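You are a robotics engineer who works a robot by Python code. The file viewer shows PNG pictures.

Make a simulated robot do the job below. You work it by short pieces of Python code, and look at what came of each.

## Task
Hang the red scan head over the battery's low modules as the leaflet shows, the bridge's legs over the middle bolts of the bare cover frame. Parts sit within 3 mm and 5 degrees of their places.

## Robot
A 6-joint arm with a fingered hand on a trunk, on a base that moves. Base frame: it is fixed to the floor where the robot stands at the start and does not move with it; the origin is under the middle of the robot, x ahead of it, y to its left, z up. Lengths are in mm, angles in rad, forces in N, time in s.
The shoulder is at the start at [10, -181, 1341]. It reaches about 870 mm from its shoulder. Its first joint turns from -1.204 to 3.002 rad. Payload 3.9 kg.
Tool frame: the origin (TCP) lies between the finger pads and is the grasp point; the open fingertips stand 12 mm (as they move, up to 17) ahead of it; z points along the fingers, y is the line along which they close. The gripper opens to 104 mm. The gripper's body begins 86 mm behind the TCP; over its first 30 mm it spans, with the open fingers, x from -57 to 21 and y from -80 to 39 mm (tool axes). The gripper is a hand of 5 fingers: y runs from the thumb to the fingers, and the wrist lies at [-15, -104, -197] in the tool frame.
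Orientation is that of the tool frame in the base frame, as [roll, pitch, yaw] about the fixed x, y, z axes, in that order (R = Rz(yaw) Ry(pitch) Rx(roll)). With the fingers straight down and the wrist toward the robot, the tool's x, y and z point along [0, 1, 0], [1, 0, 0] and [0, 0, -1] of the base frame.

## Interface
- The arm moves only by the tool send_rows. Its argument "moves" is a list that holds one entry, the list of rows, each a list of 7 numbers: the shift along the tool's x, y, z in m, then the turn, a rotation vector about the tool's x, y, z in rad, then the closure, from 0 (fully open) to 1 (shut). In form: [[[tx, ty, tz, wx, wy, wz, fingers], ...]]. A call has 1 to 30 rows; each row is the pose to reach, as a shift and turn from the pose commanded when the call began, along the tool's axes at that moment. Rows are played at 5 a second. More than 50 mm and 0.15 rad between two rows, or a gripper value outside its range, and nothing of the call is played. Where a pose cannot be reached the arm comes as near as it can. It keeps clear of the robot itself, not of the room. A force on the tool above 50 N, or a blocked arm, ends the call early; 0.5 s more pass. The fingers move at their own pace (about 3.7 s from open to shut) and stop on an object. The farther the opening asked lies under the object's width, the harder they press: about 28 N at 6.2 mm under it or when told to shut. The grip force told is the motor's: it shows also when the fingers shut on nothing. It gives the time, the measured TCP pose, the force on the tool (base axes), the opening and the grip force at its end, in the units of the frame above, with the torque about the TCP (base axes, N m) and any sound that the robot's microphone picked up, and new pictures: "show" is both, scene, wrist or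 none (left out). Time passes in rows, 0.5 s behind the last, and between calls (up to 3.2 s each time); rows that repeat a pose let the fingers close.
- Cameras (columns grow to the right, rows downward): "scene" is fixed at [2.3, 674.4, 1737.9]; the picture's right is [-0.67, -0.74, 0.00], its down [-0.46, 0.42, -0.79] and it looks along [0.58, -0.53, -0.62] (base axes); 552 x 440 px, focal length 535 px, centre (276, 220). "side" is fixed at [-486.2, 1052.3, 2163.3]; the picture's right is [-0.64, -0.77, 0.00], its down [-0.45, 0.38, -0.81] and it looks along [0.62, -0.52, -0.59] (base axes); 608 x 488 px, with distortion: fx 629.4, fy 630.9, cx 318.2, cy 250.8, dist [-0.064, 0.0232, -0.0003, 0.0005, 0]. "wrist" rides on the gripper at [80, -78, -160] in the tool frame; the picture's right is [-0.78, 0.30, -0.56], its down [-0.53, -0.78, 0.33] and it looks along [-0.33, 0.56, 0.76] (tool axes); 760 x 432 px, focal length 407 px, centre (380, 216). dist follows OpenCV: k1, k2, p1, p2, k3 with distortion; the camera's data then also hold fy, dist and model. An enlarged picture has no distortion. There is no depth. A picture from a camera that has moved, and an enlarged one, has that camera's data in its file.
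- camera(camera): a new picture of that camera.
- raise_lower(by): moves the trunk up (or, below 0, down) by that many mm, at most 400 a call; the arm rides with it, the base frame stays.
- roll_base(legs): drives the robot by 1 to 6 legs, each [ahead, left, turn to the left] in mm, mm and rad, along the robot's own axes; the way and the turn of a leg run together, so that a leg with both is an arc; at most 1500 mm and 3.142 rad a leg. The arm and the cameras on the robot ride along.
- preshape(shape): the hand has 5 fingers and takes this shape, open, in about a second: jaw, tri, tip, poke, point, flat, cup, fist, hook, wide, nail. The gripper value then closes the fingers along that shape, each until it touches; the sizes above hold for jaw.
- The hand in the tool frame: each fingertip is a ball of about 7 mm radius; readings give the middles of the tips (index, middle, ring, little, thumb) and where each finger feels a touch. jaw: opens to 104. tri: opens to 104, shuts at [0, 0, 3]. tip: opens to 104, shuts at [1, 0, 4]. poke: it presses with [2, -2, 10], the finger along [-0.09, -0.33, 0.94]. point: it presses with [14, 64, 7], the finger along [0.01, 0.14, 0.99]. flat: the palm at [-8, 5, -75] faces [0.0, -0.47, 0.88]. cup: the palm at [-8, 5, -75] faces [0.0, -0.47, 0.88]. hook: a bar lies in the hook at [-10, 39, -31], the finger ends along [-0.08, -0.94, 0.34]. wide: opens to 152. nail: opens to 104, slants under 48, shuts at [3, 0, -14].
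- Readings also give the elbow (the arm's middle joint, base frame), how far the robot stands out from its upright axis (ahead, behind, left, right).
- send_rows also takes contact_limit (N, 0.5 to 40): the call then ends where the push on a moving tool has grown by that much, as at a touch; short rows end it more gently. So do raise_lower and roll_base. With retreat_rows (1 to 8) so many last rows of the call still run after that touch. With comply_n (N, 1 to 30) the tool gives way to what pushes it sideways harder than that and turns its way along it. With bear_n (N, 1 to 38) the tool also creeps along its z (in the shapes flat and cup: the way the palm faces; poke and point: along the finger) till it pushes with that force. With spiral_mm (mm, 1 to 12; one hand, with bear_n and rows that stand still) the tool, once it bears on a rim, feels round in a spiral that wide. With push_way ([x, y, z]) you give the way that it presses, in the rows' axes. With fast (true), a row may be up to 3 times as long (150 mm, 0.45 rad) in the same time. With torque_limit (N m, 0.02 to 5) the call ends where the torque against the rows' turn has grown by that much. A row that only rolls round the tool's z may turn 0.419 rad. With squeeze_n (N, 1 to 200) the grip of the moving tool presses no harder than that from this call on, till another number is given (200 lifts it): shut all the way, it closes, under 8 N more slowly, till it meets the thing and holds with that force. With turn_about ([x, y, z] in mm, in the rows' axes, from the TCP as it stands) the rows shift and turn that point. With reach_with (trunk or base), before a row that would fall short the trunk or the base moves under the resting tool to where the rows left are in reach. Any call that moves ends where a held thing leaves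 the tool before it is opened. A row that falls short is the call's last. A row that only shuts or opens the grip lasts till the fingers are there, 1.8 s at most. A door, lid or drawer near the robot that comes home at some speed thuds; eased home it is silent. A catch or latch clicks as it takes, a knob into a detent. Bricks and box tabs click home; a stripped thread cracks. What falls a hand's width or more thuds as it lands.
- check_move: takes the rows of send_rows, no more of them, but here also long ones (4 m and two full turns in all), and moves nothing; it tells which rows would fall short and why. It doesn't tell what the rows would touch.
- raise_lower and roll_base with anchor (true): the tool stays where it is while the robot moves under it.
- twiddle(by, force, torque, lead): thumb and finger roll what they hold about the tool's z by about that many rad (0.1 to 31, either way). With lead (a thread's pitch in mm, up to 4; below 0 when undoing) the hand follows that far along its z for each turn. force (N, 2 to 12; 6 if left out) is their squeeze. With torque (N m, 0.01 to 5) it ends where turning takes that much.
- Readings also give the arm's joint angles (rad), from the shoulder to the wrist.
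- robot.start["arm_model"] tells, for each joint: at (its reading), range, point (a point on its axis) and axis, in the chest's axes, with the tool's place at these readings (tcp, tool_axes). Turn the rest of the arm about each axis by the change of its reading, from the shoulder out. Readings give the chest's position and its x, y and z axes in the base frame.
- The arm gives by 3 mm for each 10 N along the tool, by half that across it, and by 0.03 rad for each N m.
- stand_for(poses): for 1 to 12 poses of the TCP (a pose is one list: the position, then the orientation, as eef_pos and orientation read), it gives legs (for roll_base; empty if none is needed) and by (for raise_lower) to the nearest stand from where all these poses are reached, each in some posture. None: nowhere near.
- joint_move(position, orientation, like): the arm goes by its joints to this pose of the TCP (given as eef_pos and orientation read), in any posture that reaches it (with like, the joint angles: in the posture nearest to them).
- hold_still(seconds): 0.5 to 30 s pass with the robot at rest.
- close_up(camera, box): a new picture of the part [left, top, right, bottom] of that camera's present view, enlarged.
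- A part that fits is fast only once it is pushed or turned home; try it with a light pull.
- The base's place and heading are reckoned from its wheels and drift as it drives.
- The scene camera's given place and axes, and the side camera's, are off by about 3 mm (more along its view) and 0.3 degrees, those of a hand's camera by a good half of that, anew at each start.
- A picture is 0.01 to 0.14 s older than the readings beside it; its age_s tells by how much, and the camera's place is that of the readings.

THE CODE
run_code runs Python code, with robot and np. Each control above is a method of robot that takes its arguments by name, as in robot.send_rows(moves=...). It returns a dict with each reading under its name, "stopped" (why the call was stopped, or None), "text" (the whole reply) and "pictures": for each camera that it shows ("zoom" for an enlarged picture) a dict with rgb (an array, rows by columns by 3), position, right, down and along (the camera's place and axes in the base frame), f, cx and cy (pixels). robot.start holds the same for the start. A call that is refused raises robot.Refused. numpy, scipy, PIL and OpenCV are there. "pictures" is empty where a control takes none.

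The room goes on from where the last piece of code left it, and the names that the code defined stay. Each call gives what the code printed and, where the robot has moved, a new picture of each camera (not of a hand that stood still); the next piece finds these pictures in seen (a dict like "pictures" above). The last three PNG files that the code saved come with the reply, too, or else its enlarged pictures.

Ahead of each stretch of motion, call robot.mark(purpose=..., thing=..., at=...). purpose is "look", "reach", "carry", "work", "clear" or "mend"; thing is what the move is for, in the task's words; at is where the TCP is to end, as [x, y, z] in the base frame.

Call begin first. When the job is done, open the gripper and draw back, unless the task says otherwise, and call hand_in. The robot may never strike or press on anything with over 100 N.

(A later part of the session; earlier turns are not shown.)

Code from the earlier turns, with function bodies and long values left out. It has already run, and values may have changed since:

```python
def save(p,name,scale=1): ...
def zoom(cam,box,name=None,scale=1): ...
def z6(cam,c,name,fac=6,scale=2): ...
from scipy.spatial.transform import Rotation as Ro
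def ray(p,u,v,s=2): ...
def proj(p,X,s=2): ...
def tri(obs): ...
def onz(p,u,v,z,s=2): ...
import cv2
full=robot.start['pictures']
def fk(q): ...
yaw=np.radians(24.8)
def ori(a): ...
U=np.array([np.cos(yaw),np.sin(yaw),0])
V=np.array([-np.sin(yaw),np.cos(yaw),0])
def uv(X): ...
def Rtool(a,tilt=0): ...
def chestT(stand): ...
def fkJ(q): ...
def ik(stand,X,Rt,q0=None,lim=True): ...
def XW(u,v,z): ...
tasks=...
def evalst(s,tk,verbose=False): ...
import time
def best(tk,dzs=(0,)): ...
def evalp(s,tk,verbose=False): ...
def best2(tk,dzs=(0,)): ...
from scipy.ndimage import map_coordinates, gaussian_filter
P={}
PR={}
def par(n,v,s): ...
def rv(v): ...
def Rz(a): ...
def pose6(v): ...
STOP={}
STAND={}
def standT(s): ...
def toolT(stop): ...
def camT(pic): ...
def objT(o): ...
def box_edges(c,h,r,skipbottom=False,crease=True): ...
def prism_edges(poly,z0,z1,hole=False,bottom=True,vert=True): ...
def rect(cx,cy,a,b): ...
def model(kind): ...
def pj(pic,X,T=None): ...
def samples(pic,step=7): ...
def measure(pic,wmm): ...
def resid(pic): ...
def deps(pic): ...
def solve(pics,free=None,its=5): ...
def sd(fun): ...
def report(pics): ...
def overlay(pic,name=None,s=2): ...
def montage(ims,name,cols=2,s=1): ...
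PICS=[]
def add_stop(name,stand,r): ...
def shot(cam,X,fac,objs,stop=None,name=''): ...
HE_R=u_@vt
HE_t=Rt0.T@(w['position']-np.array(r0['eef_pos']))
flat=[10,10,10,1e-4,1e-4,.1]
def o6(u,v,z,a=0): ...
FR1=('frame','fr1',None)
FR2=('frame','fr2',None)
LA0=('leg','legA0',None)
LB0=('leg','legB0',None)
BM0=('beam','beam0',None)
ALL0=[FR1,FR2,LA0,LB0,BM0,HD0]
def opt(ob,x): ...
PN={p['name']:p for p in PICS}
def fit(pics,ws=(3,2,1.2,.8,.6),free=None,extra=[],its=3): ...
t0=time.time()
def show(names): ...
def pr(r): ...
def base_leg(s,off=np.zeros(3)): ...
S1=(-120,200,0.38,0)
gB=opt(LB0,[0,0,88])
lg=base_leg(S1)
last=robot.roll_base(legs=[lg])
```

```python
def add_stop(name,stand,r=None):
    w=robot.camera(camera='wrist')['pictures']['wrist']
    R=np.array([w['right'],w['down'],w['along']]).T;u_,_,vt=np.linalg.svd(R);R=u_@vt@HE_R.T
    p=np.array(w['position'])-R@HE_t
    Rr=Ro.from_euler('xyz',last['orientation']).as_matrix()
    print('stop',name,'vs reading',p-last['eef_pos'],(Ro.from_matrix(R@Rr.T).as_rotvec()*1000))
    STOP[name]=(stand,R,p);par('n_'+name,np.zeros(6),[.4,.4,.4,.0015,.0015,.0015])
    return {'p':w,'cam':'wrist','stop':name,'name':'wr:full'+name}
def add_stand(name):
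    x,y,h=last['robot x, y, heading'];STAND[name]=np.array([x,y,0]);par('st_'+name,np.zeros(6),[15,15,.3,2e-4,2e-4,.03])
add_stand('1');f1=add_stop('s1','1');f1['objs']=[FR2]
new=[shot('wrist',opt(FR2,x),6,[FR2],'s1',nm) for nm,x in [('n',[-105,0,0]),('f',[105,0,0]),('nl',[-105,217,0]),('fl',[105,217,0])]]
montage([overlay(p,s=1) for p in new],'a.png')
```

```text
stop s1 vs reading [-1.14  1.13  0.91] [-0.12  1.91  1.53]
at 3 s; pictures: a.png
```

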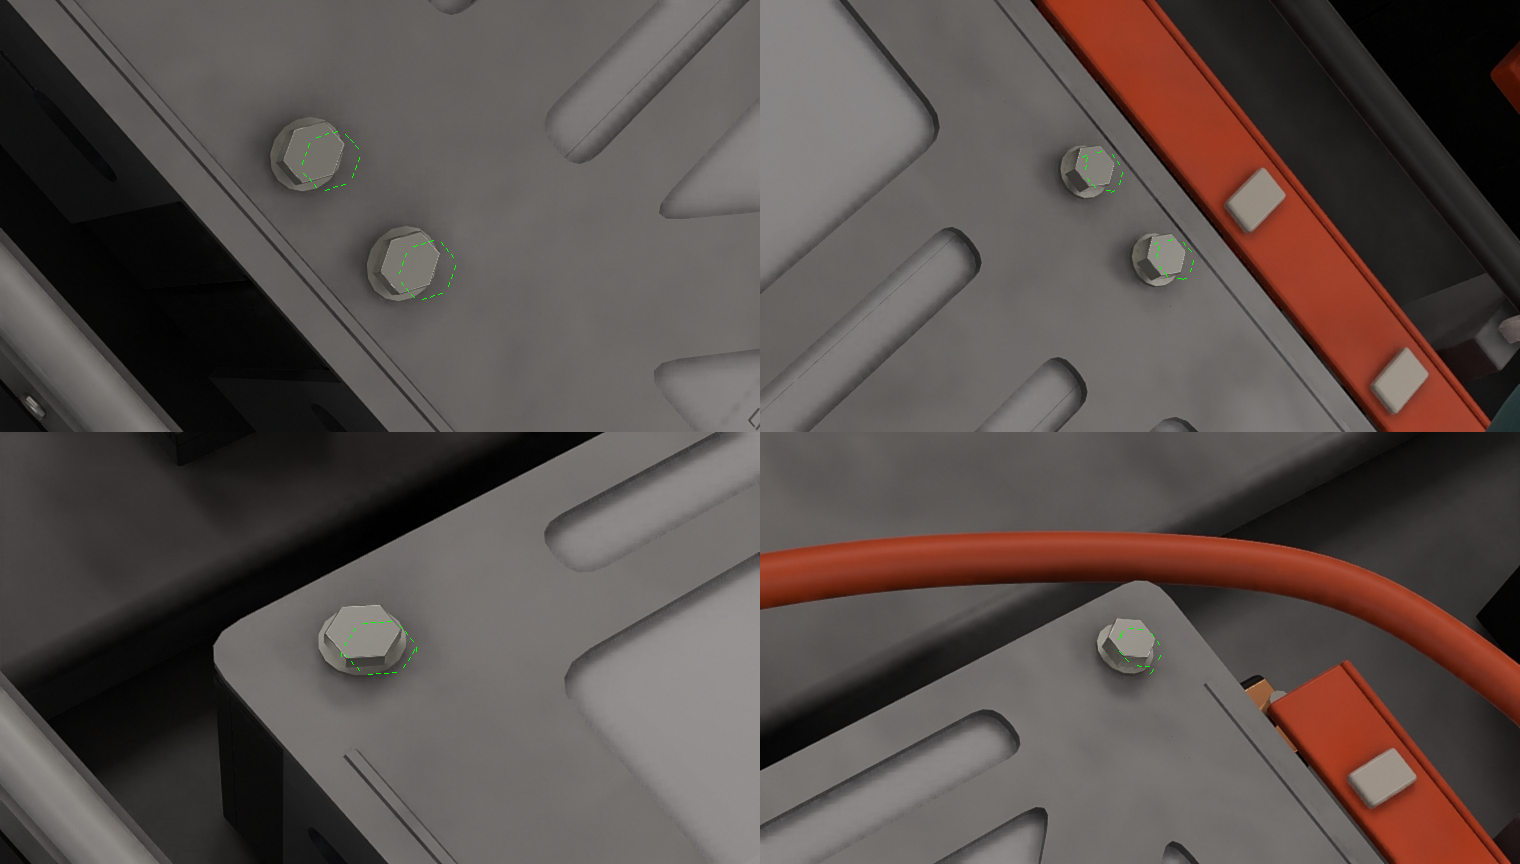

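```python
r=robot.camera(camera='wrist');print(r['text']);print(r.keys())
print({k:v for k,v in r['pictures']['wrist'].items() if k!='rgb'});print(new[0]['p']['position'],seen['wrist']['position'])
src2=r'''
def coarse(pic,mm=6):
    S_=samples(pic)
    if not S_: pic['obs']={};return
    if 'g' not in pic: pic['g']=[gaussian_filter(np.asarray(pic['p']['rgb'][...,c],np.float32),0.7) for c in range(3)]
    G=[np.gradient(gaussian_filter(g,0.8)) for g in pic['g']];H,Wd=pic['g'][0].shape
    obs={};pic['sh']={}
    for ob in set(s[0] for s in S_):
        L=[s for s in S_ if s[0]==ob]
        q=np.concatenate([s[3] for s in L]);d=np.concatenate([np.tile(s[4],(len(s[3]),1)) for s in L]);z=np.mean([s[5] for s in L])
        w=int(mm*pic['p']['f']/z)+1;sh=np.arange(-w,w+1)
        ii=np.clip((q[:,1]).astype(int)[None,None,:]+sh[:,None,None],0,H-1);jj=np.clip((q[:,0]).astype(int)[None,None,:]+sh[None,:,None],0,Wd-1)
        sc=np.sqrt(sum((g[1][ii,jj]*-d[:,1]+g[0][ii,jj]*d[:,0])**2 for g in G));sc=np.sqrt(np.minimum(sc,25)).mean(2)
        a,b=np.unravel_index(sc.argmax(),sc.shape);pic['sh'][ob[1]]=(int(sh[b]),int(sh[a]))
        p2=dict(pic);p2['p']=dict(pic['p']);p2['p']['cx']+=sh[b];p2['p']['cy']+=sh[a];p2['skip']=[o[1] for o in pic['objs'] if o!=ob]
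        measure(p2,0.8);obs.update(p2['obs'])
    pic['obs']=obs
'''
exec(src2)
for p in new: coarse(p);print(p['sh'])
solve(new,['st_1','n_s1']);fit(new,(1,.6),['st_1','n_s1']);solve(PICS);fit(new,(.5,),None,[p for p in PICS if not any(p is n for n in new)]);show(P)
montage([overlay(p,s=1) for p in new],'a.png')
```

```text
taken
dict_keys(['stopped', 'text', 'taken', 'pictures'])
{'position': array([ 205.6,  468.8, 1465.5]), 'right': array([ 0.77, -0.32,  0.55]), 'down': array([-0.15, -0.93, -0.33]), 'along': array([ 0.62,  0.17, -0.76]), 'f': 407.3, 'cx': 380.0, 'cy': 216.0, 'age_s': 0.024}
[ 205.6  468.8 1465.5] [ 205.6  468.8 1465.5]
{'fr2': (-18, -8)}
{'fr2': (-9, -6)}
{'fr2': (-17, -17)}
{'fr2': (-8, -10)}
wr:n 36 med 0.40 out 0.08 | wr:f 25 med 0.33 out 0.08 | wr:nl 22 med 0.40 out 0.09 | wr:fl 12 med 0.39 out 0.00 | 
wr:n 36 med 0.42 out 0.06 | wr:f 26 med 0.32 out 0.08 | wr:nl 22 med 0.43 out 0.05 | wr:fl 12 med 0.35 out 0.00 | 
cam_scene [-0.44 -1.7  -0.98] [-0.018, 0.115, -0.096]
cam_side [0.32 0.34 3.19] [0.073, -0.019, -0.111]
cam_wrist [-0.66  0.29  1.06] [0.105, -0.102, 0.139]
st_0 [-0.  0.  0.] [0.0, -0.0, 0.0]
n_s0 [-0.01  0.02  0.36] [0.061, 0.028, -0.006]
d_leg [ 32.05  60.    18.02  24.03  44.01 110.46  12.04  24.01 125.5    2.21   2.36   0.46]
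d_beam [245.99  44.06 112.07  78.04  85.09  57.14 210.    13.36  25.21  10.02]
d_head [ 84.    55.94   4.    65.52  97.49  69.6   71.84  49.04  36.95 106.79   2.48   1.37   2.46]
d_frame [105.    14.   216.96   5.63   0.52   5.  ]
legB0 [ 578.46 -118.06 1024.56] tilt(u,v) [-0.  0.] yaw 0.14
legA0 [ 578.58 -228.26 1024.42] tilt(u,v) [-0.  0.] yaw 0.04
beam0 [ 668.57 -188.19 1048.74] tilt(u,v) [ 0. -0.] yaw -89.98
head0 [ 628.59 -383.09 1025.58] tilt(u,v) [0. 0.] yaw 0.02
fr1 [ 628.61 -247.76 1023.85] tilt(u,v) [ 0. -0.] yaw 0.02
fr2 [595.13 255.08 957.88] tilt(u,v) [ 0. -0.] yaw 0.02
st_1 [ 3.86 -5.62 -0.23] [-0.002, 0.002, 0.288]
n_s1 [ 0.   -0.   -0.41] [0.019, -0.05, 0.003]
at 3 s; pictures: a.png
```

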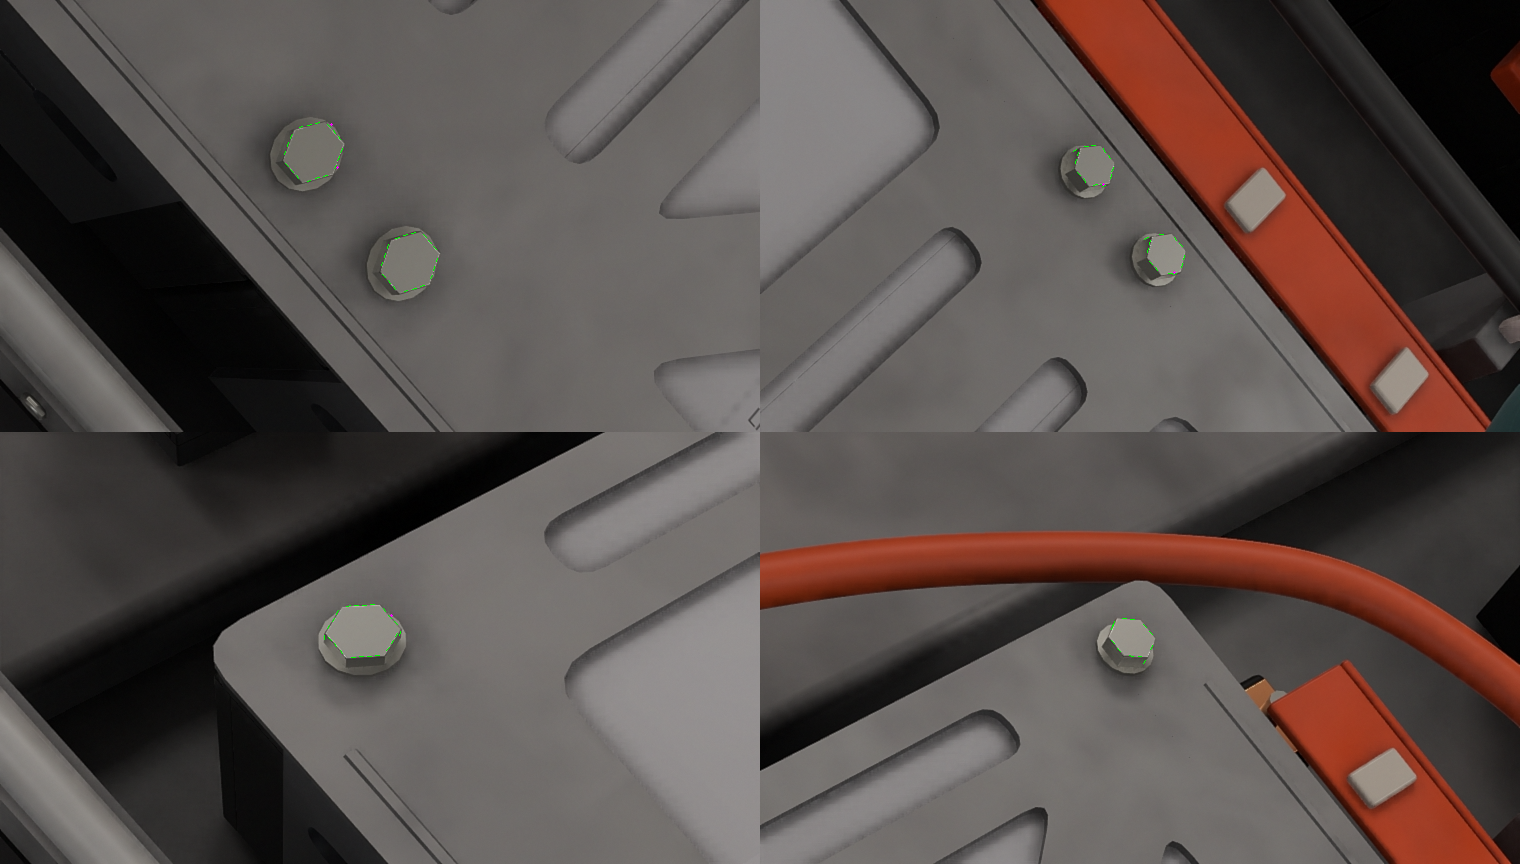

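```python
src3=r'''
from scipy.interpolate import BSpline
from scipy.spatial.transform import Slerp
def meas(r=None):
    r=r or last
    return Ro.from_euler('xyz',r['orientation']).as_matrix(),np.array(r['eef_pos'],float)
def w2r(R,p,s=None):
    Rs,ts=standT(s or CUR);return Rs.T@R,Rs.T@(np.array(p)-ts)
def r2w(R,p,s=None):
    Rs,ts=standT(s or CUR);return Rs@R,Rs@np.array(p)+ts
def plan(frm,via,R1,g0,g1,vmax=40,acc=10,wmax=0.11,rot=(0,1),gs=(0,1)):
    # rounded path through the control points via (reading frame)
    R0,p0=frm;C=np.array([p0]+list(via));k=min(2,len(C)-1);n=len(C)
    sp=BSpline(np.r_[[0]*k,np.linspace(0,1,n-k+1),[1]*k],C,k);X=sp(np.linspace(0,1,400));s=np.r_[0,np.cumsum(np.linalg.norm(np.diff(X,axis=0),axis=1))]+np.arange(400)*1e-9
    w=Ro.from_matrix(R0.T@R1).as_rotvec()
    L=max(s[-1],1.3*np.linalg.norm(w)/(rot[1]-rot[0])/wmax*vmax,1e-3)
    v=min(vmax,np.sqrt(L*acc));ta=v/acc;T=L/v+ta;N=max(int(np.ceil(T)),1);out=[]
    for i in range(1,N+1):
        t=T*i/N;f=(0.5*acc*t*t if t<ta else L-0.5*acc*(T-t)**2 if t>T-ta else v*(t-ta/2))/L
        p=np.array([np.interp(f*s[-1],s,X[:,j]) for j in range(3)])
        a=np.clip((f-rot[0])/(rot[1]-rot[0]),0,1)
        if rot!=(0,1): a=0.5*a+0.5*(3*a*a-2*a**3)
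        b=np.clip((f-gs[0])/(gs[1]-gs[0]),0,1)
        out.append((R0@rv(w*a),p,g0+(g1-g0)*b))
    return out
def rows(frm,path):
    R0,p0=frm
    return [[*(R0.T@(p-p0)/1000).round(6).tolist(),*Ro.from_matrix(R0.T@R).as_rotvec().round(6).tolist(),round(float(g),4)] for R,p,g in path]
LOG=[]
def send(rw,**kw):
    global last,CMD,GRIP
    last=robot.send_rows(moves=[rw],**kw);e=np.array(rw[-1])
    CMD=(CMD[0]@rv(e[3:6]),CMD[1]+CMD[0]@e[:3]*1000);GRIP=e[6];LOG.append((last,CMD))
    R,p=meas();Rw,pw=r2w(R,p)
    pr(last);print('world uvz',uv(pw),'rot(u,v,z) deg',np.degrees(uv(Ro.from_matrix(Rw@Rtool(yaw).T).as_rotvec())),'| meas-cmd',uv(p-CMD[1]),np.degrees(uv(Ro.from_matrix(R@CMD[0].T).as_rotvec())))
    return last
def ikpath(path):
    x,y,h=last['robot x, y, heading'];q=np.array(last['joint angles']);ms=[];svs=[]
    for R,p,g in path:
        q,e,m=ik((x,y,h,last['chest position'][2]-1339.8),p,R,q);ms.append(m-e);svs.append(np.linalg.svd(fkJ(q)[2])[1][-1])
    print('rows',len(path),'limit margins',np.round(ms,2),'min sv',round(min(svs)))
'''
exec(src3)
CUR='1';CMD=meas();GRIP=0
gB=opt(LB0,[0,0,88])
R1,p1=w2r(Rtool(P['legB0'][5]),gB+[0,0,65])
path=plan(CMD,[p1+V*60+[0,0,45],p1],R1,0,0.42)
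ikpath(path);rw=rows(CMD,path);c=robot.check_move(moves=[rw]);print(c['text'])
```

```text
rows 15 limit margins [-0.02 -0.02 -0.04 -0.05 -0.05 -0.04 -0.01  0.03  0.08  0.14  0.21  0.29  0.35  0.38  0.36] min sv 59
would fall short: row 2, 3, 4, 5, 6, 7, 8 (row 2: joint 5 at its end (1 is at the shoulder); short by 8.0 mm and 0.0 rad; another posture of the arm reaches the last pose; with reach_with the robot looks for a place from which the rows are in reach)
fingertips at the last pose, as now bent (base frame): [[620.0, 166.0, 1177.0], [628.0, 151.0, 1176.0], [635.0, 136.0, 1180.0], [639.0, 121.0, 1199.0], [516.0, 112.0, 1178.0]]
at 3 s; pictures: scene, wrist, side
```

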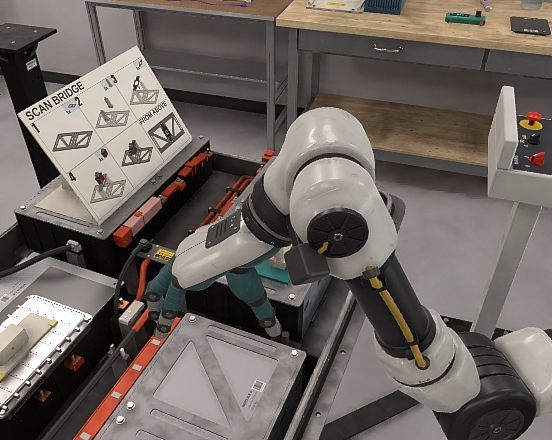

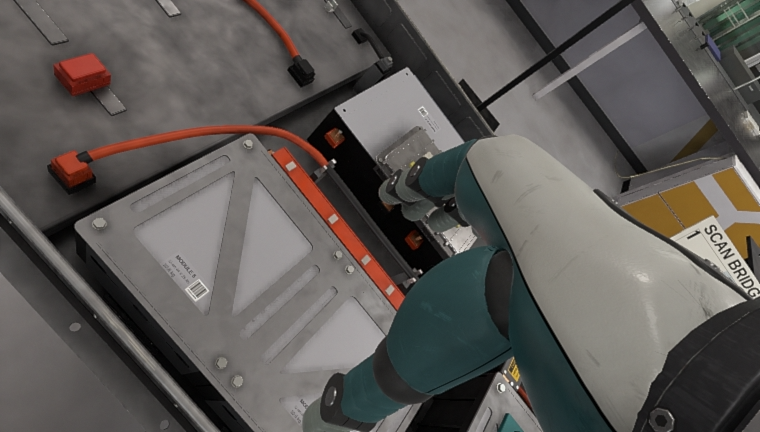

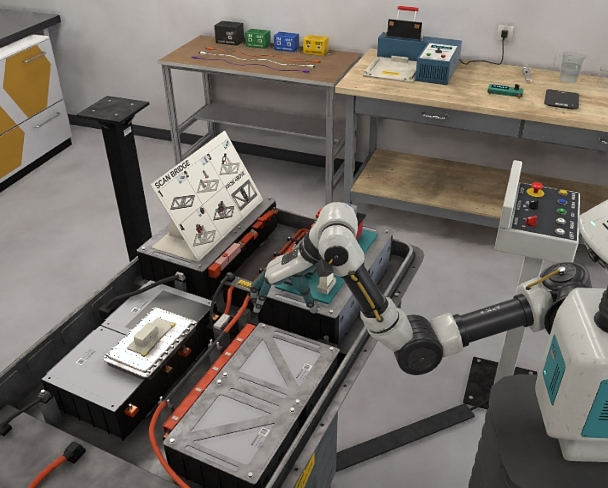

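```python
path=plan(CMD,[XW(555,215,1215),p1+V*60+[0,0,22],p1],R1,0,0.42)
ikpath(path);rw=rows(CMD,path);c=robot.check_move(moves=[rw]);print(c['text'])
if 'row ' not in c['text'].split('\n')[0]:
    last=robot.preshape(shape='tri');pr(last)
    CMD=meas();path=plan(CMD,[XW(555,215,1215),p1+V*60+[0,0,22],p1],R1,0,0.42)
    send(rows(CMD,path))
```

```text
rows 16 limit margins [-0.01  0.01  0.03  0.06  0.09  0.12  0.14  0.15  0.16  0.18  0.22  0.26  0.32  0.36  0.39  0.36] min sv 59
every row is in reach
fingertips at the last pose, as now bent (base frame): [[620.0, 166.0, 1177.0], [628.0, 151.0, 1176.0], [635.0, 136.0, 1180.0], [639.0, 121.0, 1199.0], [516.0, 112.0, 1178.0]]
at 3 s; pictures: scene, wrist, side
```

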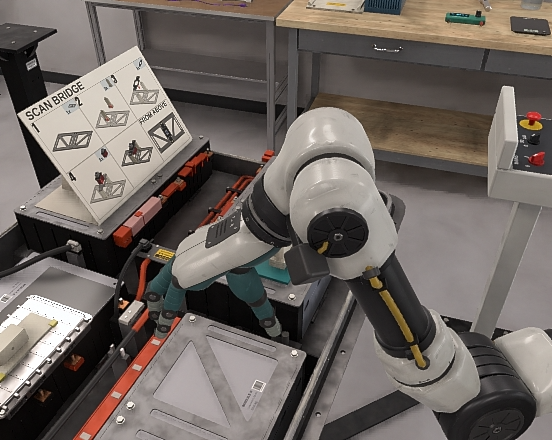

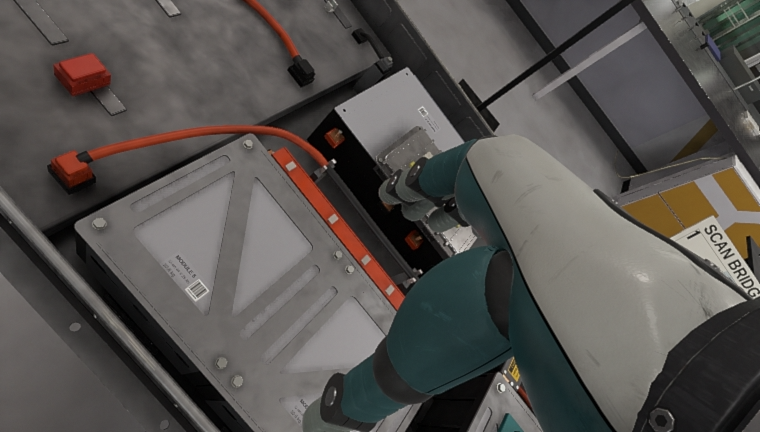

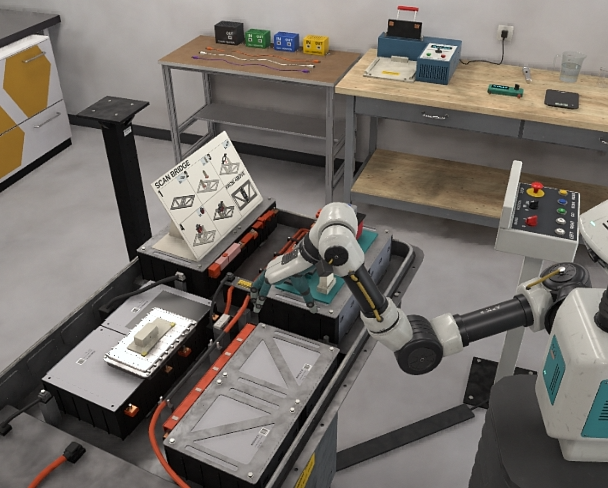

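```python
def ok(rw):
    t=robot.check_move(moves=[rw])['text']
    if 'every row is in reach' not in t: raise RuntimeError(t)
    return rw
last=robot.preshape(shape='tri');pr(last)
CMD=meas();path=plan(CMD,[XW(555,215,1215),p1+V*60+[0,0,22],p1],R1,0,0.42)
send(ok(rows(CMD,path)));
```

```text
{'stopped': None, 'time_s': 3.9, 'eef_pos': [317.6, 469.9, 1303.7], 'orientation': [-3.14, -0.002, 2.377], 'force': [-0.4, -0.2, -0.6], 'moment': [-0.01, 0.01, 0.0], 'grip_width': 102.1, 'finger_force': 0.1, 'shape': 'tri', 'fingertips': [[7.3, 57.7, 2.4], [-9.2, 59.1, 3.9], [-24.9, -7.4, -51.4], [-36.8, -8.9, -56.1], [-0.1, -60.3, 2.0]], 'joint angles': [1.187, -0.234, 0.0, 1.47, -0.22, -2.012, 0.028], 'elbow': [105.0, 294.6, 1247.3], 'robot x, y, heading': [-193.8, 135.4, 0.811], 'chest position': [-210.3, 115.4, 1340.2]}
{'stopped': None, 'time_s': 8.3, 'eef_pos': [569.1, 138.0, 1180.4], 'orientation': [3.141, 0.006, 2.004], 'force': [-0.2, -0.4, 0.3], 'moment': [0.01, -0.01, -0.05], 'grip_width': 59.6, 'finger_force': 0.0, 'shape': 'tri', 'fingertips': [[8.5, 37.1, 4.2], [-10.0, 37.9, 4.4], [-24.9, -7.0, -55.5], [-35.8, -8.5, -61.3], [-0.7, -37.9, 3.2]], 'joint angles': [0.771, 0.792, 0.0, 1.473, 0.557, -1.642, 0.211], 'elbow': [240.2, -10.7, 1195.2], "joints allow a turn about the tool's z of": [1.745, -1.047], 'robot x, y, heading': [-193.8, 135.4, 0.811], 'chest position': [-209.4, 112.0, 1340.1]}
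world uvz [ 577.29 -116.65 1180.14] rot(u,v,z) deg [-0.34 -0.03  0.31] | meas-cmd [-1.17  1.41  2.58] [-0.34 -0.03  0.17]
at 8 s; pictures: scene, wrist, side
```

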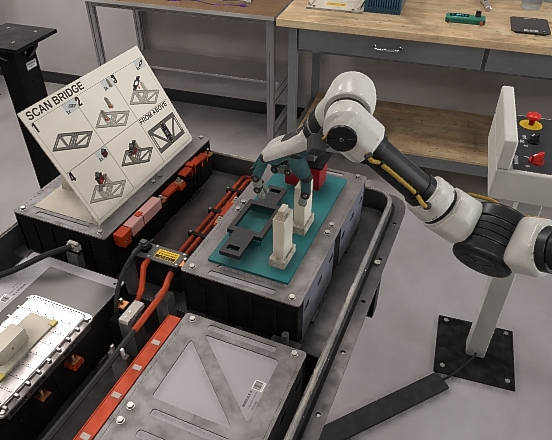

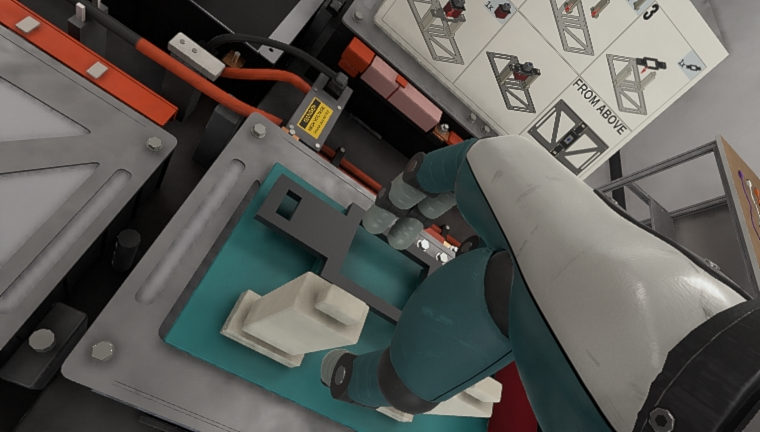

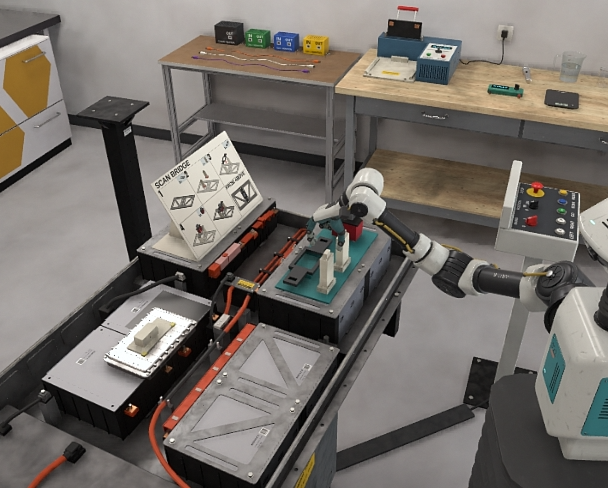

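```python
def setmask(pic,polys):
    p=pic['p'];F=full[pic['cam']];k=p['f']/F['f'];m=np.zeros(p['rgb'].shape[:2],np.uint8)
    for poly in polys:
        q=(np.array(poly,float)-[F['cx'],F['cy']])*k+[p['cx'],p['cy']];cv2.fillPoly(m,[q.round().astype(np.int32)],1)
    pic['mask']=m>0
NS=np.array([.8,.8,.8,.0025,.0025,.0025])
_as=add_stop
def add_stop(name,stand):
    f=_as(name,stand);PR['n_'+name]=(np.zeros(6),NS);return f
for k in ['n_s0','n_s1']: PR[k]=(np.zeros(6),NS)
f2=add_stop('s2','1')
HM=[[(760,310),(590,185),(520,130),(470,135),(410,152),(360,215),(365,240),(410,255),(440,225),(455,250),(410,280),(388,343),(335,345),(315,365),(335,405),(420,420),(510,370),(530,432),(760,432)]]
new=[shot('wrist',X,f,ALL0,'s2',nm) for nm,X,f in [('leg',opt(LB0,[0,0,80]),3),('beam',opt(BM0,[-60,0,0]),2.8),('nl',opt(FR1,[-105,217,0]),6),('fl',opt(FR1,[105,217,0]),6),('2fr',opt(FR2,[105,-217,0]),6)]]
def reg(new,local,mm=5,glob=True):
    for p in new: coarse(p,mm);print(p['name'],p.get('sh'),end='; ')
    print()
    solve(new,local,6);fit(new,(1.5,.8,.5),local)
    if glob: solve(PICS,None,3);report(new)
def tw(stop):
    R,p=toolT(stop);print(stop,'tool world uvz',uv(p),'rot(u,v,z)',np.degrees(uv(Ro.from_matrix(R@Rtool(yaw).T).as_rotvec())))
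for p in new: setmask(p,HM)
reg(new,['n_s2']);show(P);tw('s2')
montage([overlay(p,s=1) for p in new[:4]],'a.png')
```

```text
stop s2 vs reading [-0.13  0.3  -0.07] [-1.46  2.41  2.32]
wr:leg {'beam0': (6, 4), 'legB0': (8, 4), 'fr1': (-15, -15)}; wr:beam {'beam0': (6, 4), 'legB0': (7, 5), 'fr1': (5, 3)}; wr:nl {'fr1': (21, 9)}; wr:fl {'fr1': (12, 12)}; wr:2fr {'fr2': (15, 12)}; 
wr:leg 227 med 0.40 out 0.00 | wr:beam 265 med 0.25 out 0.01 | wr:nl 44 med 0.19 out 0.00 | wr:fl 22 med 0.42 out 0.00 | wr:2fr 25 med 0.35 out 0.00 | 
wr:leg 227 med 0.22 out 0.00 | wr:beam 265 med 0.19 out 0.01 | wr:nl 44 med 0.31 out 0.00 | wr:fl 22 med 0.36 out 0.00 | wr:2fr 25 med 0.31 out 0.00 | 
cam_scene [-0.26 -1.46 -1.72] [-0.02, 0.138, -0.082]
cam_side [0.2  0.52 2.37] [0.071, 0.003, -0.097]
cam_wrist [-0.78  1.01  0.24] [0.098, -0.117, 0.159]
st_0 [0. 0. 0.] [-0.0, -0.0, -0.0]
n_s0 [0.05 0.03 0.34] [0.044, 0.029, -0.014]
d_leg [ 32.04  59.99  18.    23.99  44.   110.43  12.07  24.   125.54   2.11   2.44   0.44]
d_beam [246.    44.06 112.07  78.04  85.09  57.14 209.99  13.37  25.2   10.  ]
d_head [ 84.02  55.96   4.    65.54  97.49  69.6   71.85  49.04  36.95 106.8    2.52   1.37   2.46]
d_frame [105.01  14.   216.97   5.63   0.52   5.  ]
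legB0 [ 577.68 -117.69 1024.71] tilt(u,v) [-0.  0.] yaw 0.07
legA0 [ 577.71 -227.81 1024.65] tilt(u,v) [-0.  0.] yaw 0.02
beam0 [ 667.72 -187.77 1048.96] tilt(u,v) [ 0. -0.] yaw -90.00
head0 [ 627.66 -382.66 1025.78] tilt(u,v) [0. 0.] yaw -0.01
fr1 [ 627.72 -247.31 1024.08] tilt(u,v) [ 0. -0.] yaw -0.00
fr2 [594.51 255.5  958.05] tilt(u,v) [-0. -0.] yaw -0.01
st_1 [ 3.48 -4.11 -0.08] [0.0, 0.001, 0.295]
n_s1 [ 0.43 -0.57 -0.7 ] [0.006, -0.074, -0.014]
n_s2 [-0.42  0.56  0.16] [0.134, 0.016, 0.02]
s2 tool world uvz [ 577.43 -114.06 1180.41] rot(u,v,z) [-0.23  0.08  0.47]
at 8 s; pictures: a.png
```

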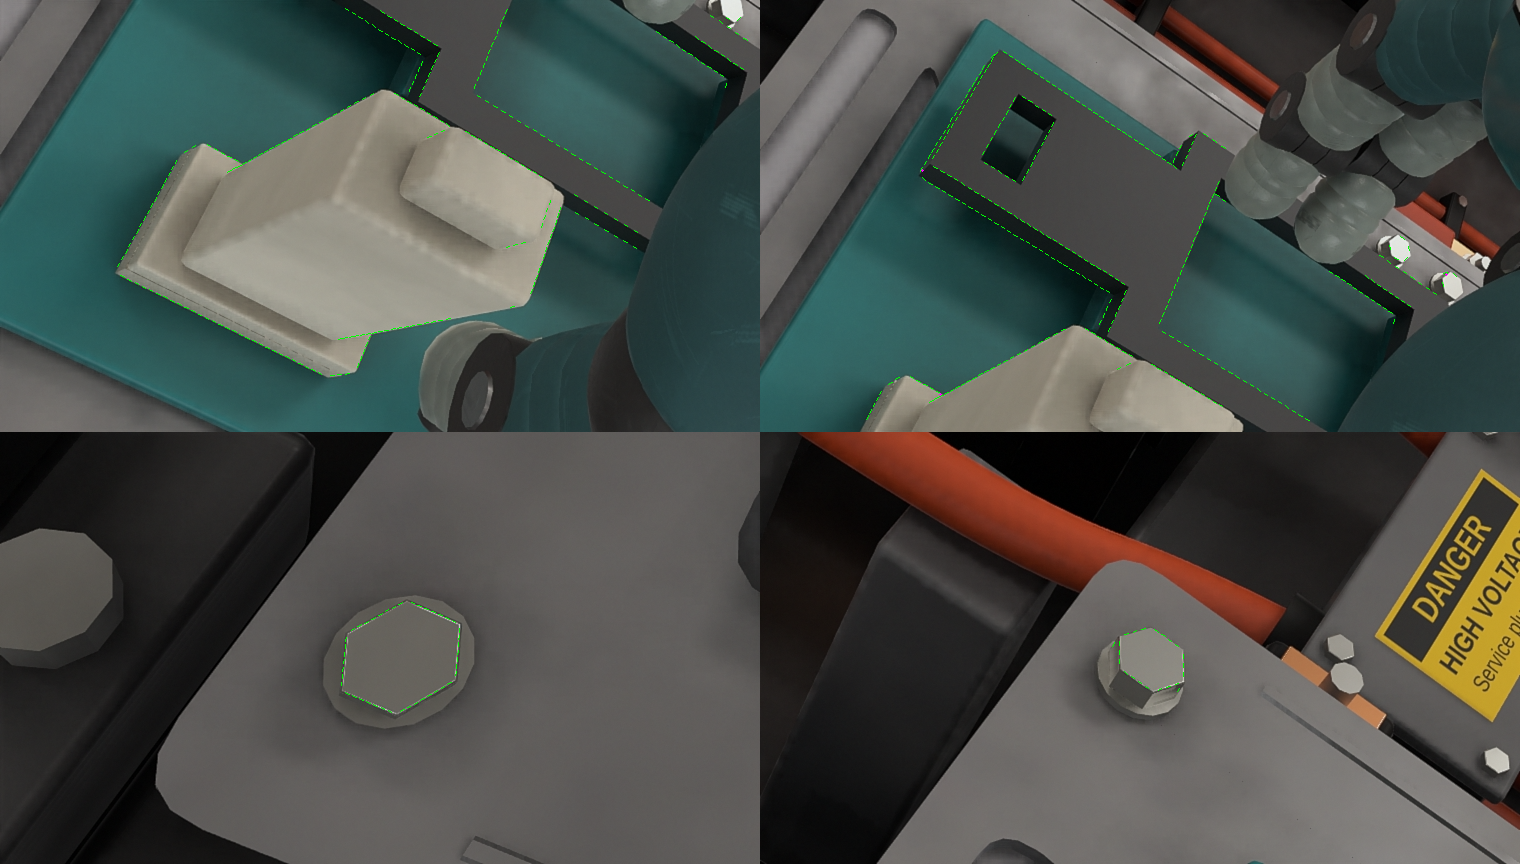

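```python
T=toolT('s2');gB=opt(LB0,[0,0,89]);Rg=Rtool(P['legB0'][5])
path=plan(T,[gB+[0,0,35],gB],Rg,GRIP,0.64,vmax=18,acc=6,rot=(0,.6))
path+=[(Rg,gB,0.68),(Rg,gB,0.9),(Rg,gB,0.9)]
send(ok(rows(T,path)),squeeze_n=20);
```

```text
{'stopped': None, 'time_s': 11.5, 'eef_pos': [571.2, 133.9, 1112.1], 'orientation': [3.139, -0.007, 1.993], 'force': [0.0, 0.2, 0.4], 'mean force': [-0.13, 0.0, 0.1], 'moment': [0.01, -0.02, -0.01], 'grip_width': 19.4, 'finger_force': 19.9, 'shape': 'tri', 'fingertips': [[9.2, 18.6, 4.4], [-8.5, 17.8, 4.0], [-24.8, -8.2, -61.8], [-35.5, -7.2, -67.6], [0.6, -16.8, 2.1]], 'touch': [[9.4, 12.9, 3.9], [-8.2, 13.2, 3.5], None, None, [1.1, -10.5, 3.2]], 'joint angles': [0.599, 0.812, 0.0, 1.475, 0.59, -1.473, 0.262], 'elbow': [222.8, -38.2, 1170.2], "joints allow a turn about the tool's z of": [1.745, -1.047], 'robot x, y, heading': [-193.8, 135.4, 0.811], 'chest position': [-209.2, 111.8, 1340.1]}
world uvz [ 577.78 -119.66 1112.02] rot(u,v,z) deg [ 0.4  -0.15 -0.31] | meas-cmd [-1.29  0.17  1.  ] [ 0.17 -0.06 -0.07]
at 11 s; pictures: scene, wrist, side
```

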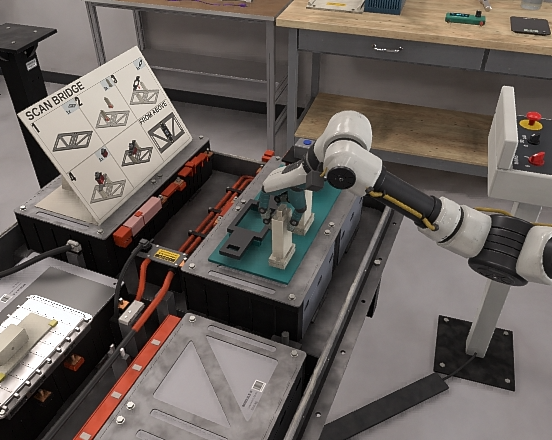

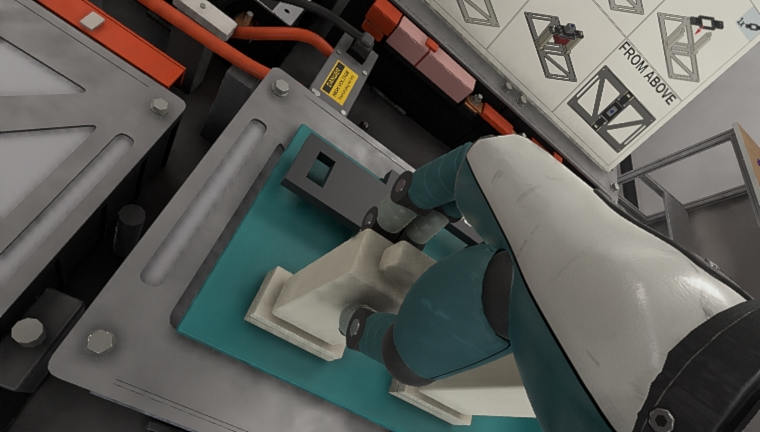

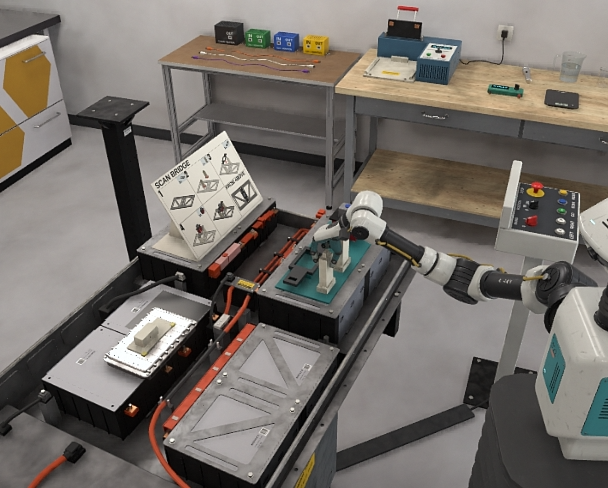

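```python
f3=add_stop('s3','1')
par('h_B3',[1,2,-87.5,0,0,0],[5,5,5,.05,.05,.05]);HB3=('leg','h_B3','s3')
HM2=[[(760,310),(590,185),(520,130),(470,135),(400,168),(358,215),(362,228),(395,238),(425,255),(420,270),(395,308),(345,300),(335,325),(345,348),(410,390),(510,360),(530,432),(760,432)]]
obs=[FR1,FR2,LA0,HB3,BM0]
new=[shot('wrist',X,f,obs,'s3',nm) for nm,X,f in [('leg',opt(HB3,[0,0,55]),2.8),('beam',opt(BM0,[-80,0,0]),3.5),('nl',opt(FR1,[-105,217,0]),6),('fl',opt(FR1,[105,217,0]),6),('2fr',opt(FR2,[105,-217,0]),6)]]
for p in new: setmask(p,HM2)
new+=[shot(c,opt(HB3,[0,0,30]),6,obs,None,'legB3') for c in ['scene','side']]
reg(new,['n_s3','h_B3']);show(['cam_wrist','st_1','n_s1','n_s2','n_s3','h_B3','fr2','legB0']);tw('s3')
def ow(ob,x=(0,0,0),a=0):
    R,t=objT(ob);print(ob[1],'world',uv(R@np.array(x)+t),'rot(u,v,z)',np.degrees(uv(Ro.from_matrix(R@Rz(yaw+a).T).as_rotvec())))
ow(HB3)
montage([overlay(p,s=1) for p in new[:2]+new[-2:]],'a.png')
```

```text
stop s3 vs reading [-0.8   2.07  2.9 ] [0.48 1.37 4.09]
wr:leg {'beam0': (21, -15), 'h_B3': (5, 10)}; wr:beam {'beam0': (2, -3), 'h_B3': (9, 4)}; wr:nl {'fr1': (-8, 0)}; wr:fl {'fr1': (2, -8)}; wr:2fr {'fr2': (-2, -7)}; sc:legB3 {'beam0': (0, 0), 'h_B3': (4, 1), 'legA0': (0, 0), 'fr1': (0, 0)}; si:legB3 {'beam0': (0, 0), 'h_B3': (2, 1), 'legA0': (0, 0), 'fr1': (0, 0)}; 
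wr:leg 110 med 0.39 out 0.01 | wr:beam 185 med 0.19 out 0.01 | wr:nl 59 med 0.36 out 0.00 | wr:fl 30 med 0.34 out 0.03 | wr:2fr 33 med 0.35 out 0.03 | sc:legB3 271 med 0.17 out 0.02 | si:legB3 326 med 0.26 out 0.04 | 
wr:leg 110 med 0.31 out 0.01 | wr:beam 185 med 0.16 out 0.01 | wr:nl 59 med 0.34 out 0.00 | wr:fl 30 med 0.32 out 0.03 | wr:2fr 33 med 0.39 out 0.03 | sc:legB3 271 med 0.16 out 0.02 | si:legB3 326 med 0.23 out 0.04 | 
cam_wrist [-0.95  0.8   0.44] [0.109, -0.117, 0.159]
st_1 [ 3.74 -4.57 -0.14] [0.001, 0.002, 0.316]
n_s1 [ 0.35 -0.5  -0.24] [0.001, -0.073, -0.03]
n_s2 [-0.66  0.64  0.66] [0.127, 0.023, 0.004]
n_s3 [ 0.32 -0.15 -1.4 ] [0.011, -0.017, 0.027]
h_B3 [ -0.22  -0.14 -88.16] [-0.52  1.19 -0.01]
fr2 [594.69 255.58 958.29] tilt(u,v) [-0. -0.] yaw 0.00
legB0 [ 577.93 -117.61 1024.96] tilt(u,v) [-0.  0.] yaw 0.07
s3 tool world uvz [ 578.32 -118.01 1113.43] rot(u,v,z) [ 0.46 -0.11 -0.03]
h_B3 world [ 578.26 -117.44 1025.27] rot(u,v,z) [-0.06  1.08 -0.03]
at 11 s; pictures: a.png
```

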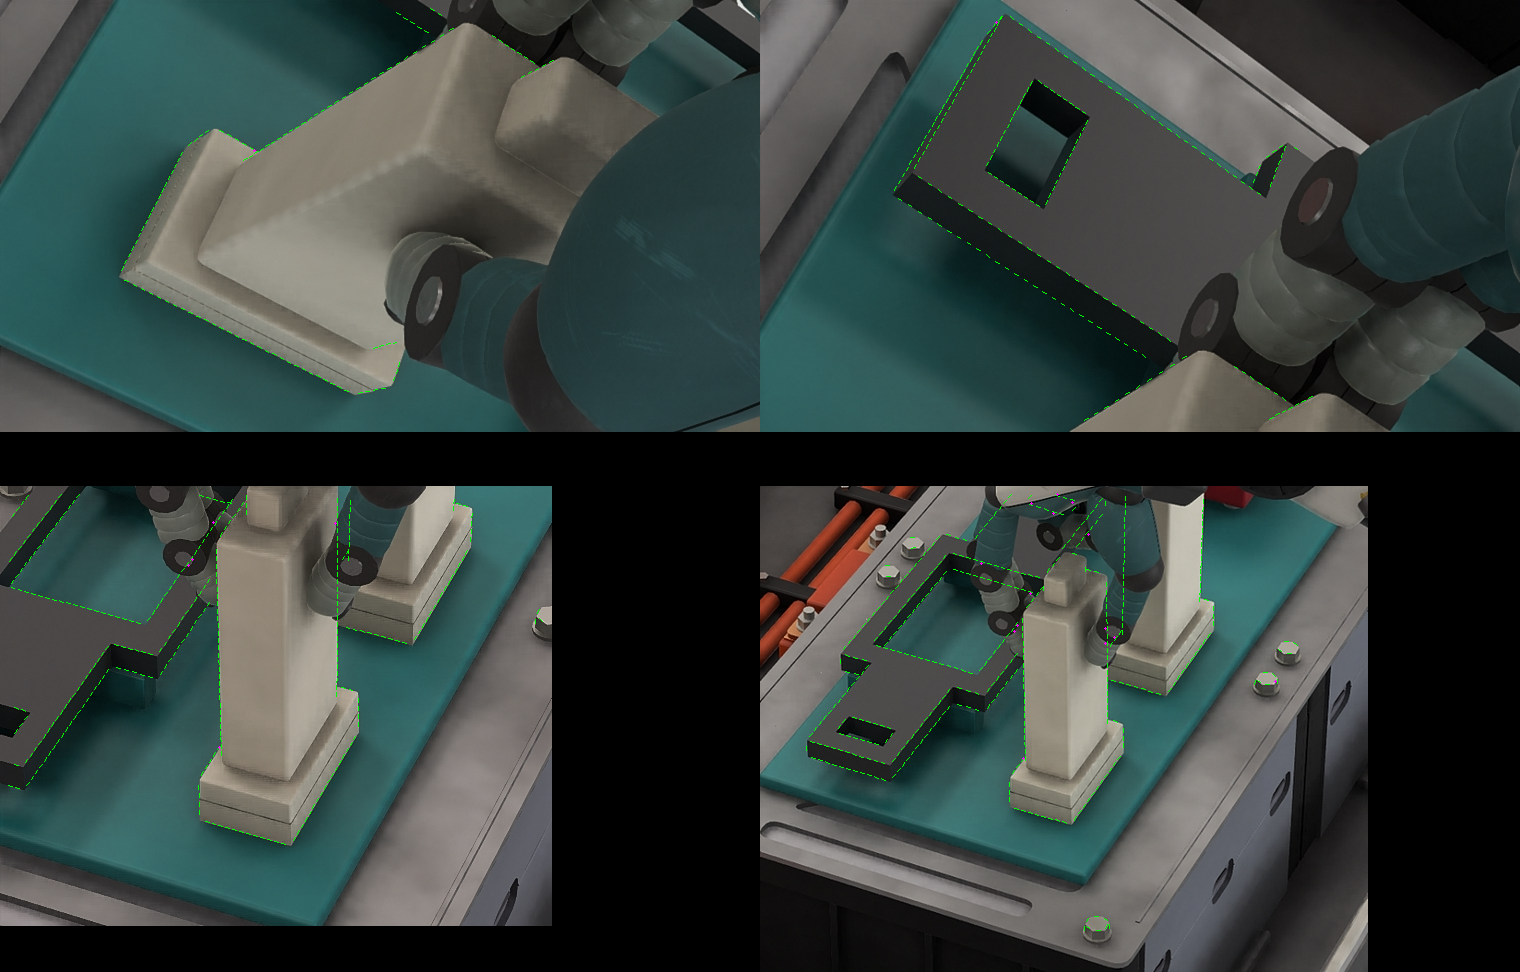

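```python
Fm=np.array([[0,1,0],[1,0,0],[0,0,-1.]])
def tool_for(hname,Ro_,to_):
    R,t=pose6(P[hname]);Rt=Ro_@(Fm@R).T
    return Rt,to_-Rt@Fm@t
T=toolT('s3')
Rg,pg=tool_for('h_B3',objT(FR2)[0],opt(FR2,[-105,0,12]))
robot.mark(purpose='carry',thing="the bridge's first leg",at=(w2r(Rg,pg)[1]-[0,0,19]).round(1).tolist())
path=plan(T,[T[1]+[0,0,42],(T[1]+pg)/2*[1,1,0]+[0,0,T[1][2]+42],pg+[0,0,65],pg],Rg,GRIP,GRIP,vmax=40,acc=8)
print(np.array([uv(p) for _,p,_ in path]).round().tolist())
ikpath([(*w2r(R,p),g) for R,p,g in path])
send(ok(rows(T,path)));
```

```text
[[578.0, -118.0, 1117.0], [578.0, -115.0, 1127.0], [575.0, -103.0, 1140.0], [569.0, -80.0, 1150.0], [562.0, -49.0, 1155.0], [553.0, -12.0, 1155.0], [544.0, 25.0, 1154.0], [535.0, 61.0, 1152.0], [526.0, 98.0, 1148.0], [517.0, 135.0, 1144.0], [508.0, 171.0, 1138.0], [500.0, 206.0, 1127.0], [493.0, 233.0, 1110.0], [490.0, 248.0, 1090.0], [488.0, 254.0, 1073.0], [488.0, 255.0, 1062.0], [488.0, 255.0, 1058.0]]
rows 17 limit margins [0.55 0.52 0.47 0.4  0.32 0.25 0.2  0.18 0.16 0.17 0.19 0.24 0.2  0.16 0.15 0.15 0.13] min sv 61
Traceback (most recent call last):
  File "code25", line 11, in <module>
    send(ok(rows(T,path)));
         ~~^^^^^^^^^^^^^^
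  File "code21", line 3, in ok
    if 'every row is in reach' not in t: raise RuntimeError(t)
                                         ^^^^^^^^^^^^^^^^^^^^^
RuntimeError: would fall short: row 15, 16, 17 (row 15: the arm would meet the robot's body; short by 7.0 mm and 0.0 rad; the last pose is in reach with the trunk moved by -50.0 mm; with reach_with the robot looks for a place from which the rows are in reach)
fingertips at the last pose, as now bent (base frame): [[348.0, 452.0, 1053.0], [355.0, 437.0, 1053.0], [337.0, 409.0, 1119.0], [343.0, 400.0, 1125.0], [320.0, 431.0, 1055.0]]
at 11 s; pictures: scene, wrist, side
```

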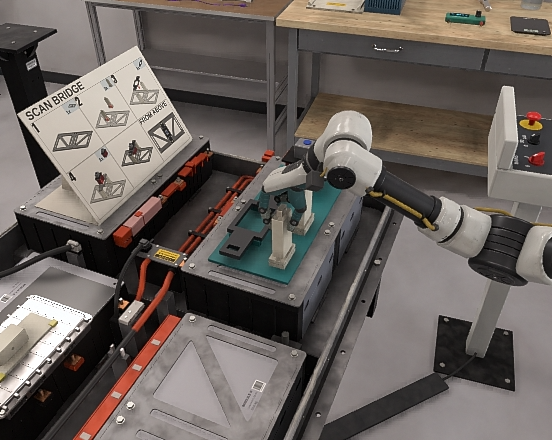

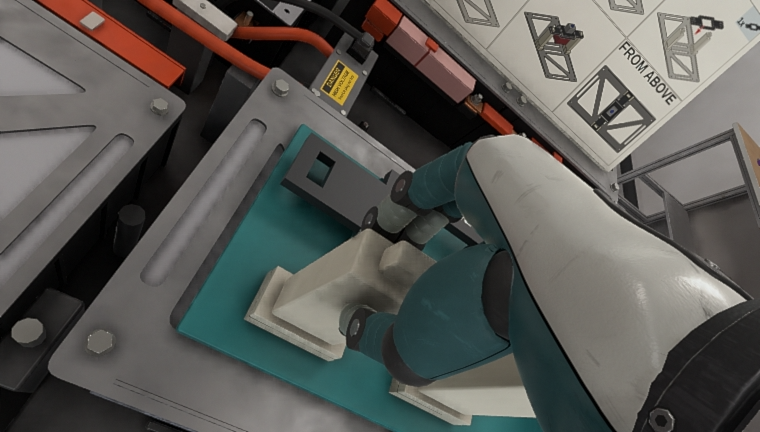

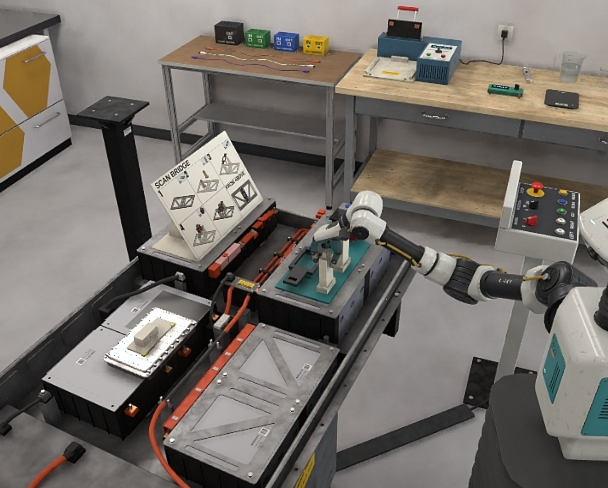

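```python
ph=pg+[0,0,70]
path=plan(T,[T[1]+[0,0,42],(T[1]+pg)/2*[1,1,0]+[0,0,T[1][2]+42],ph+[0,0,18],ph],Rg,GRIP,GRIP,vmax=40,acc=8)
ok(rows(T,path+[(Rg,ph-[0,0,28],GRIP)]))
send(rows(T,path));
```

```text
{'stopped': None, 'time_s': 15.0, 'eef_pos': [336.6, 437.5, 1129.0], 'orientation': [3.127, -0.003, 1.994], 'force': [0.1, -0.2, -2.4], 'moment': [-0.04, 0.0, 0.03], 'grip_width': 19.0, 'finger_force': 19.6, 'shape': 'tri', 'fingertips': [[9.3, 17.0, 4.4], [-7.9, 16.0, 4.2], [-24.7, -4.3, -65.2], [-37.6, -5.9, -70.9], [1.7, -15.9, 3.1]], 'touch': [[8.5, 12.6, 3.0], [-8.1, 12.8, 3.4], None, None, [0.7, -11.0, 3.2]], 'joint angles': [0.74, -0.274, 0.0, 1.6, -0.508, -1.705, 0.271], 'elbow': [46.2, 253.4, 1128.6], "joints allow a turn about the tool's z of": [0.0, -1.571], 'robot x, y, heading': [-193.8, 135.4, 0.811], 'chest position': [-210.1, 115.4, 1340.6]}
world uvz [ 490.29  253.57 1128.85] rot(u,v,z) deg [ 0.17 -0.83 -0.24] | meas-cmd [-0.    0.4   4.34] [-0.12  0.34 -0.06]
at 15 s; pictures: scene, wrist, side
```

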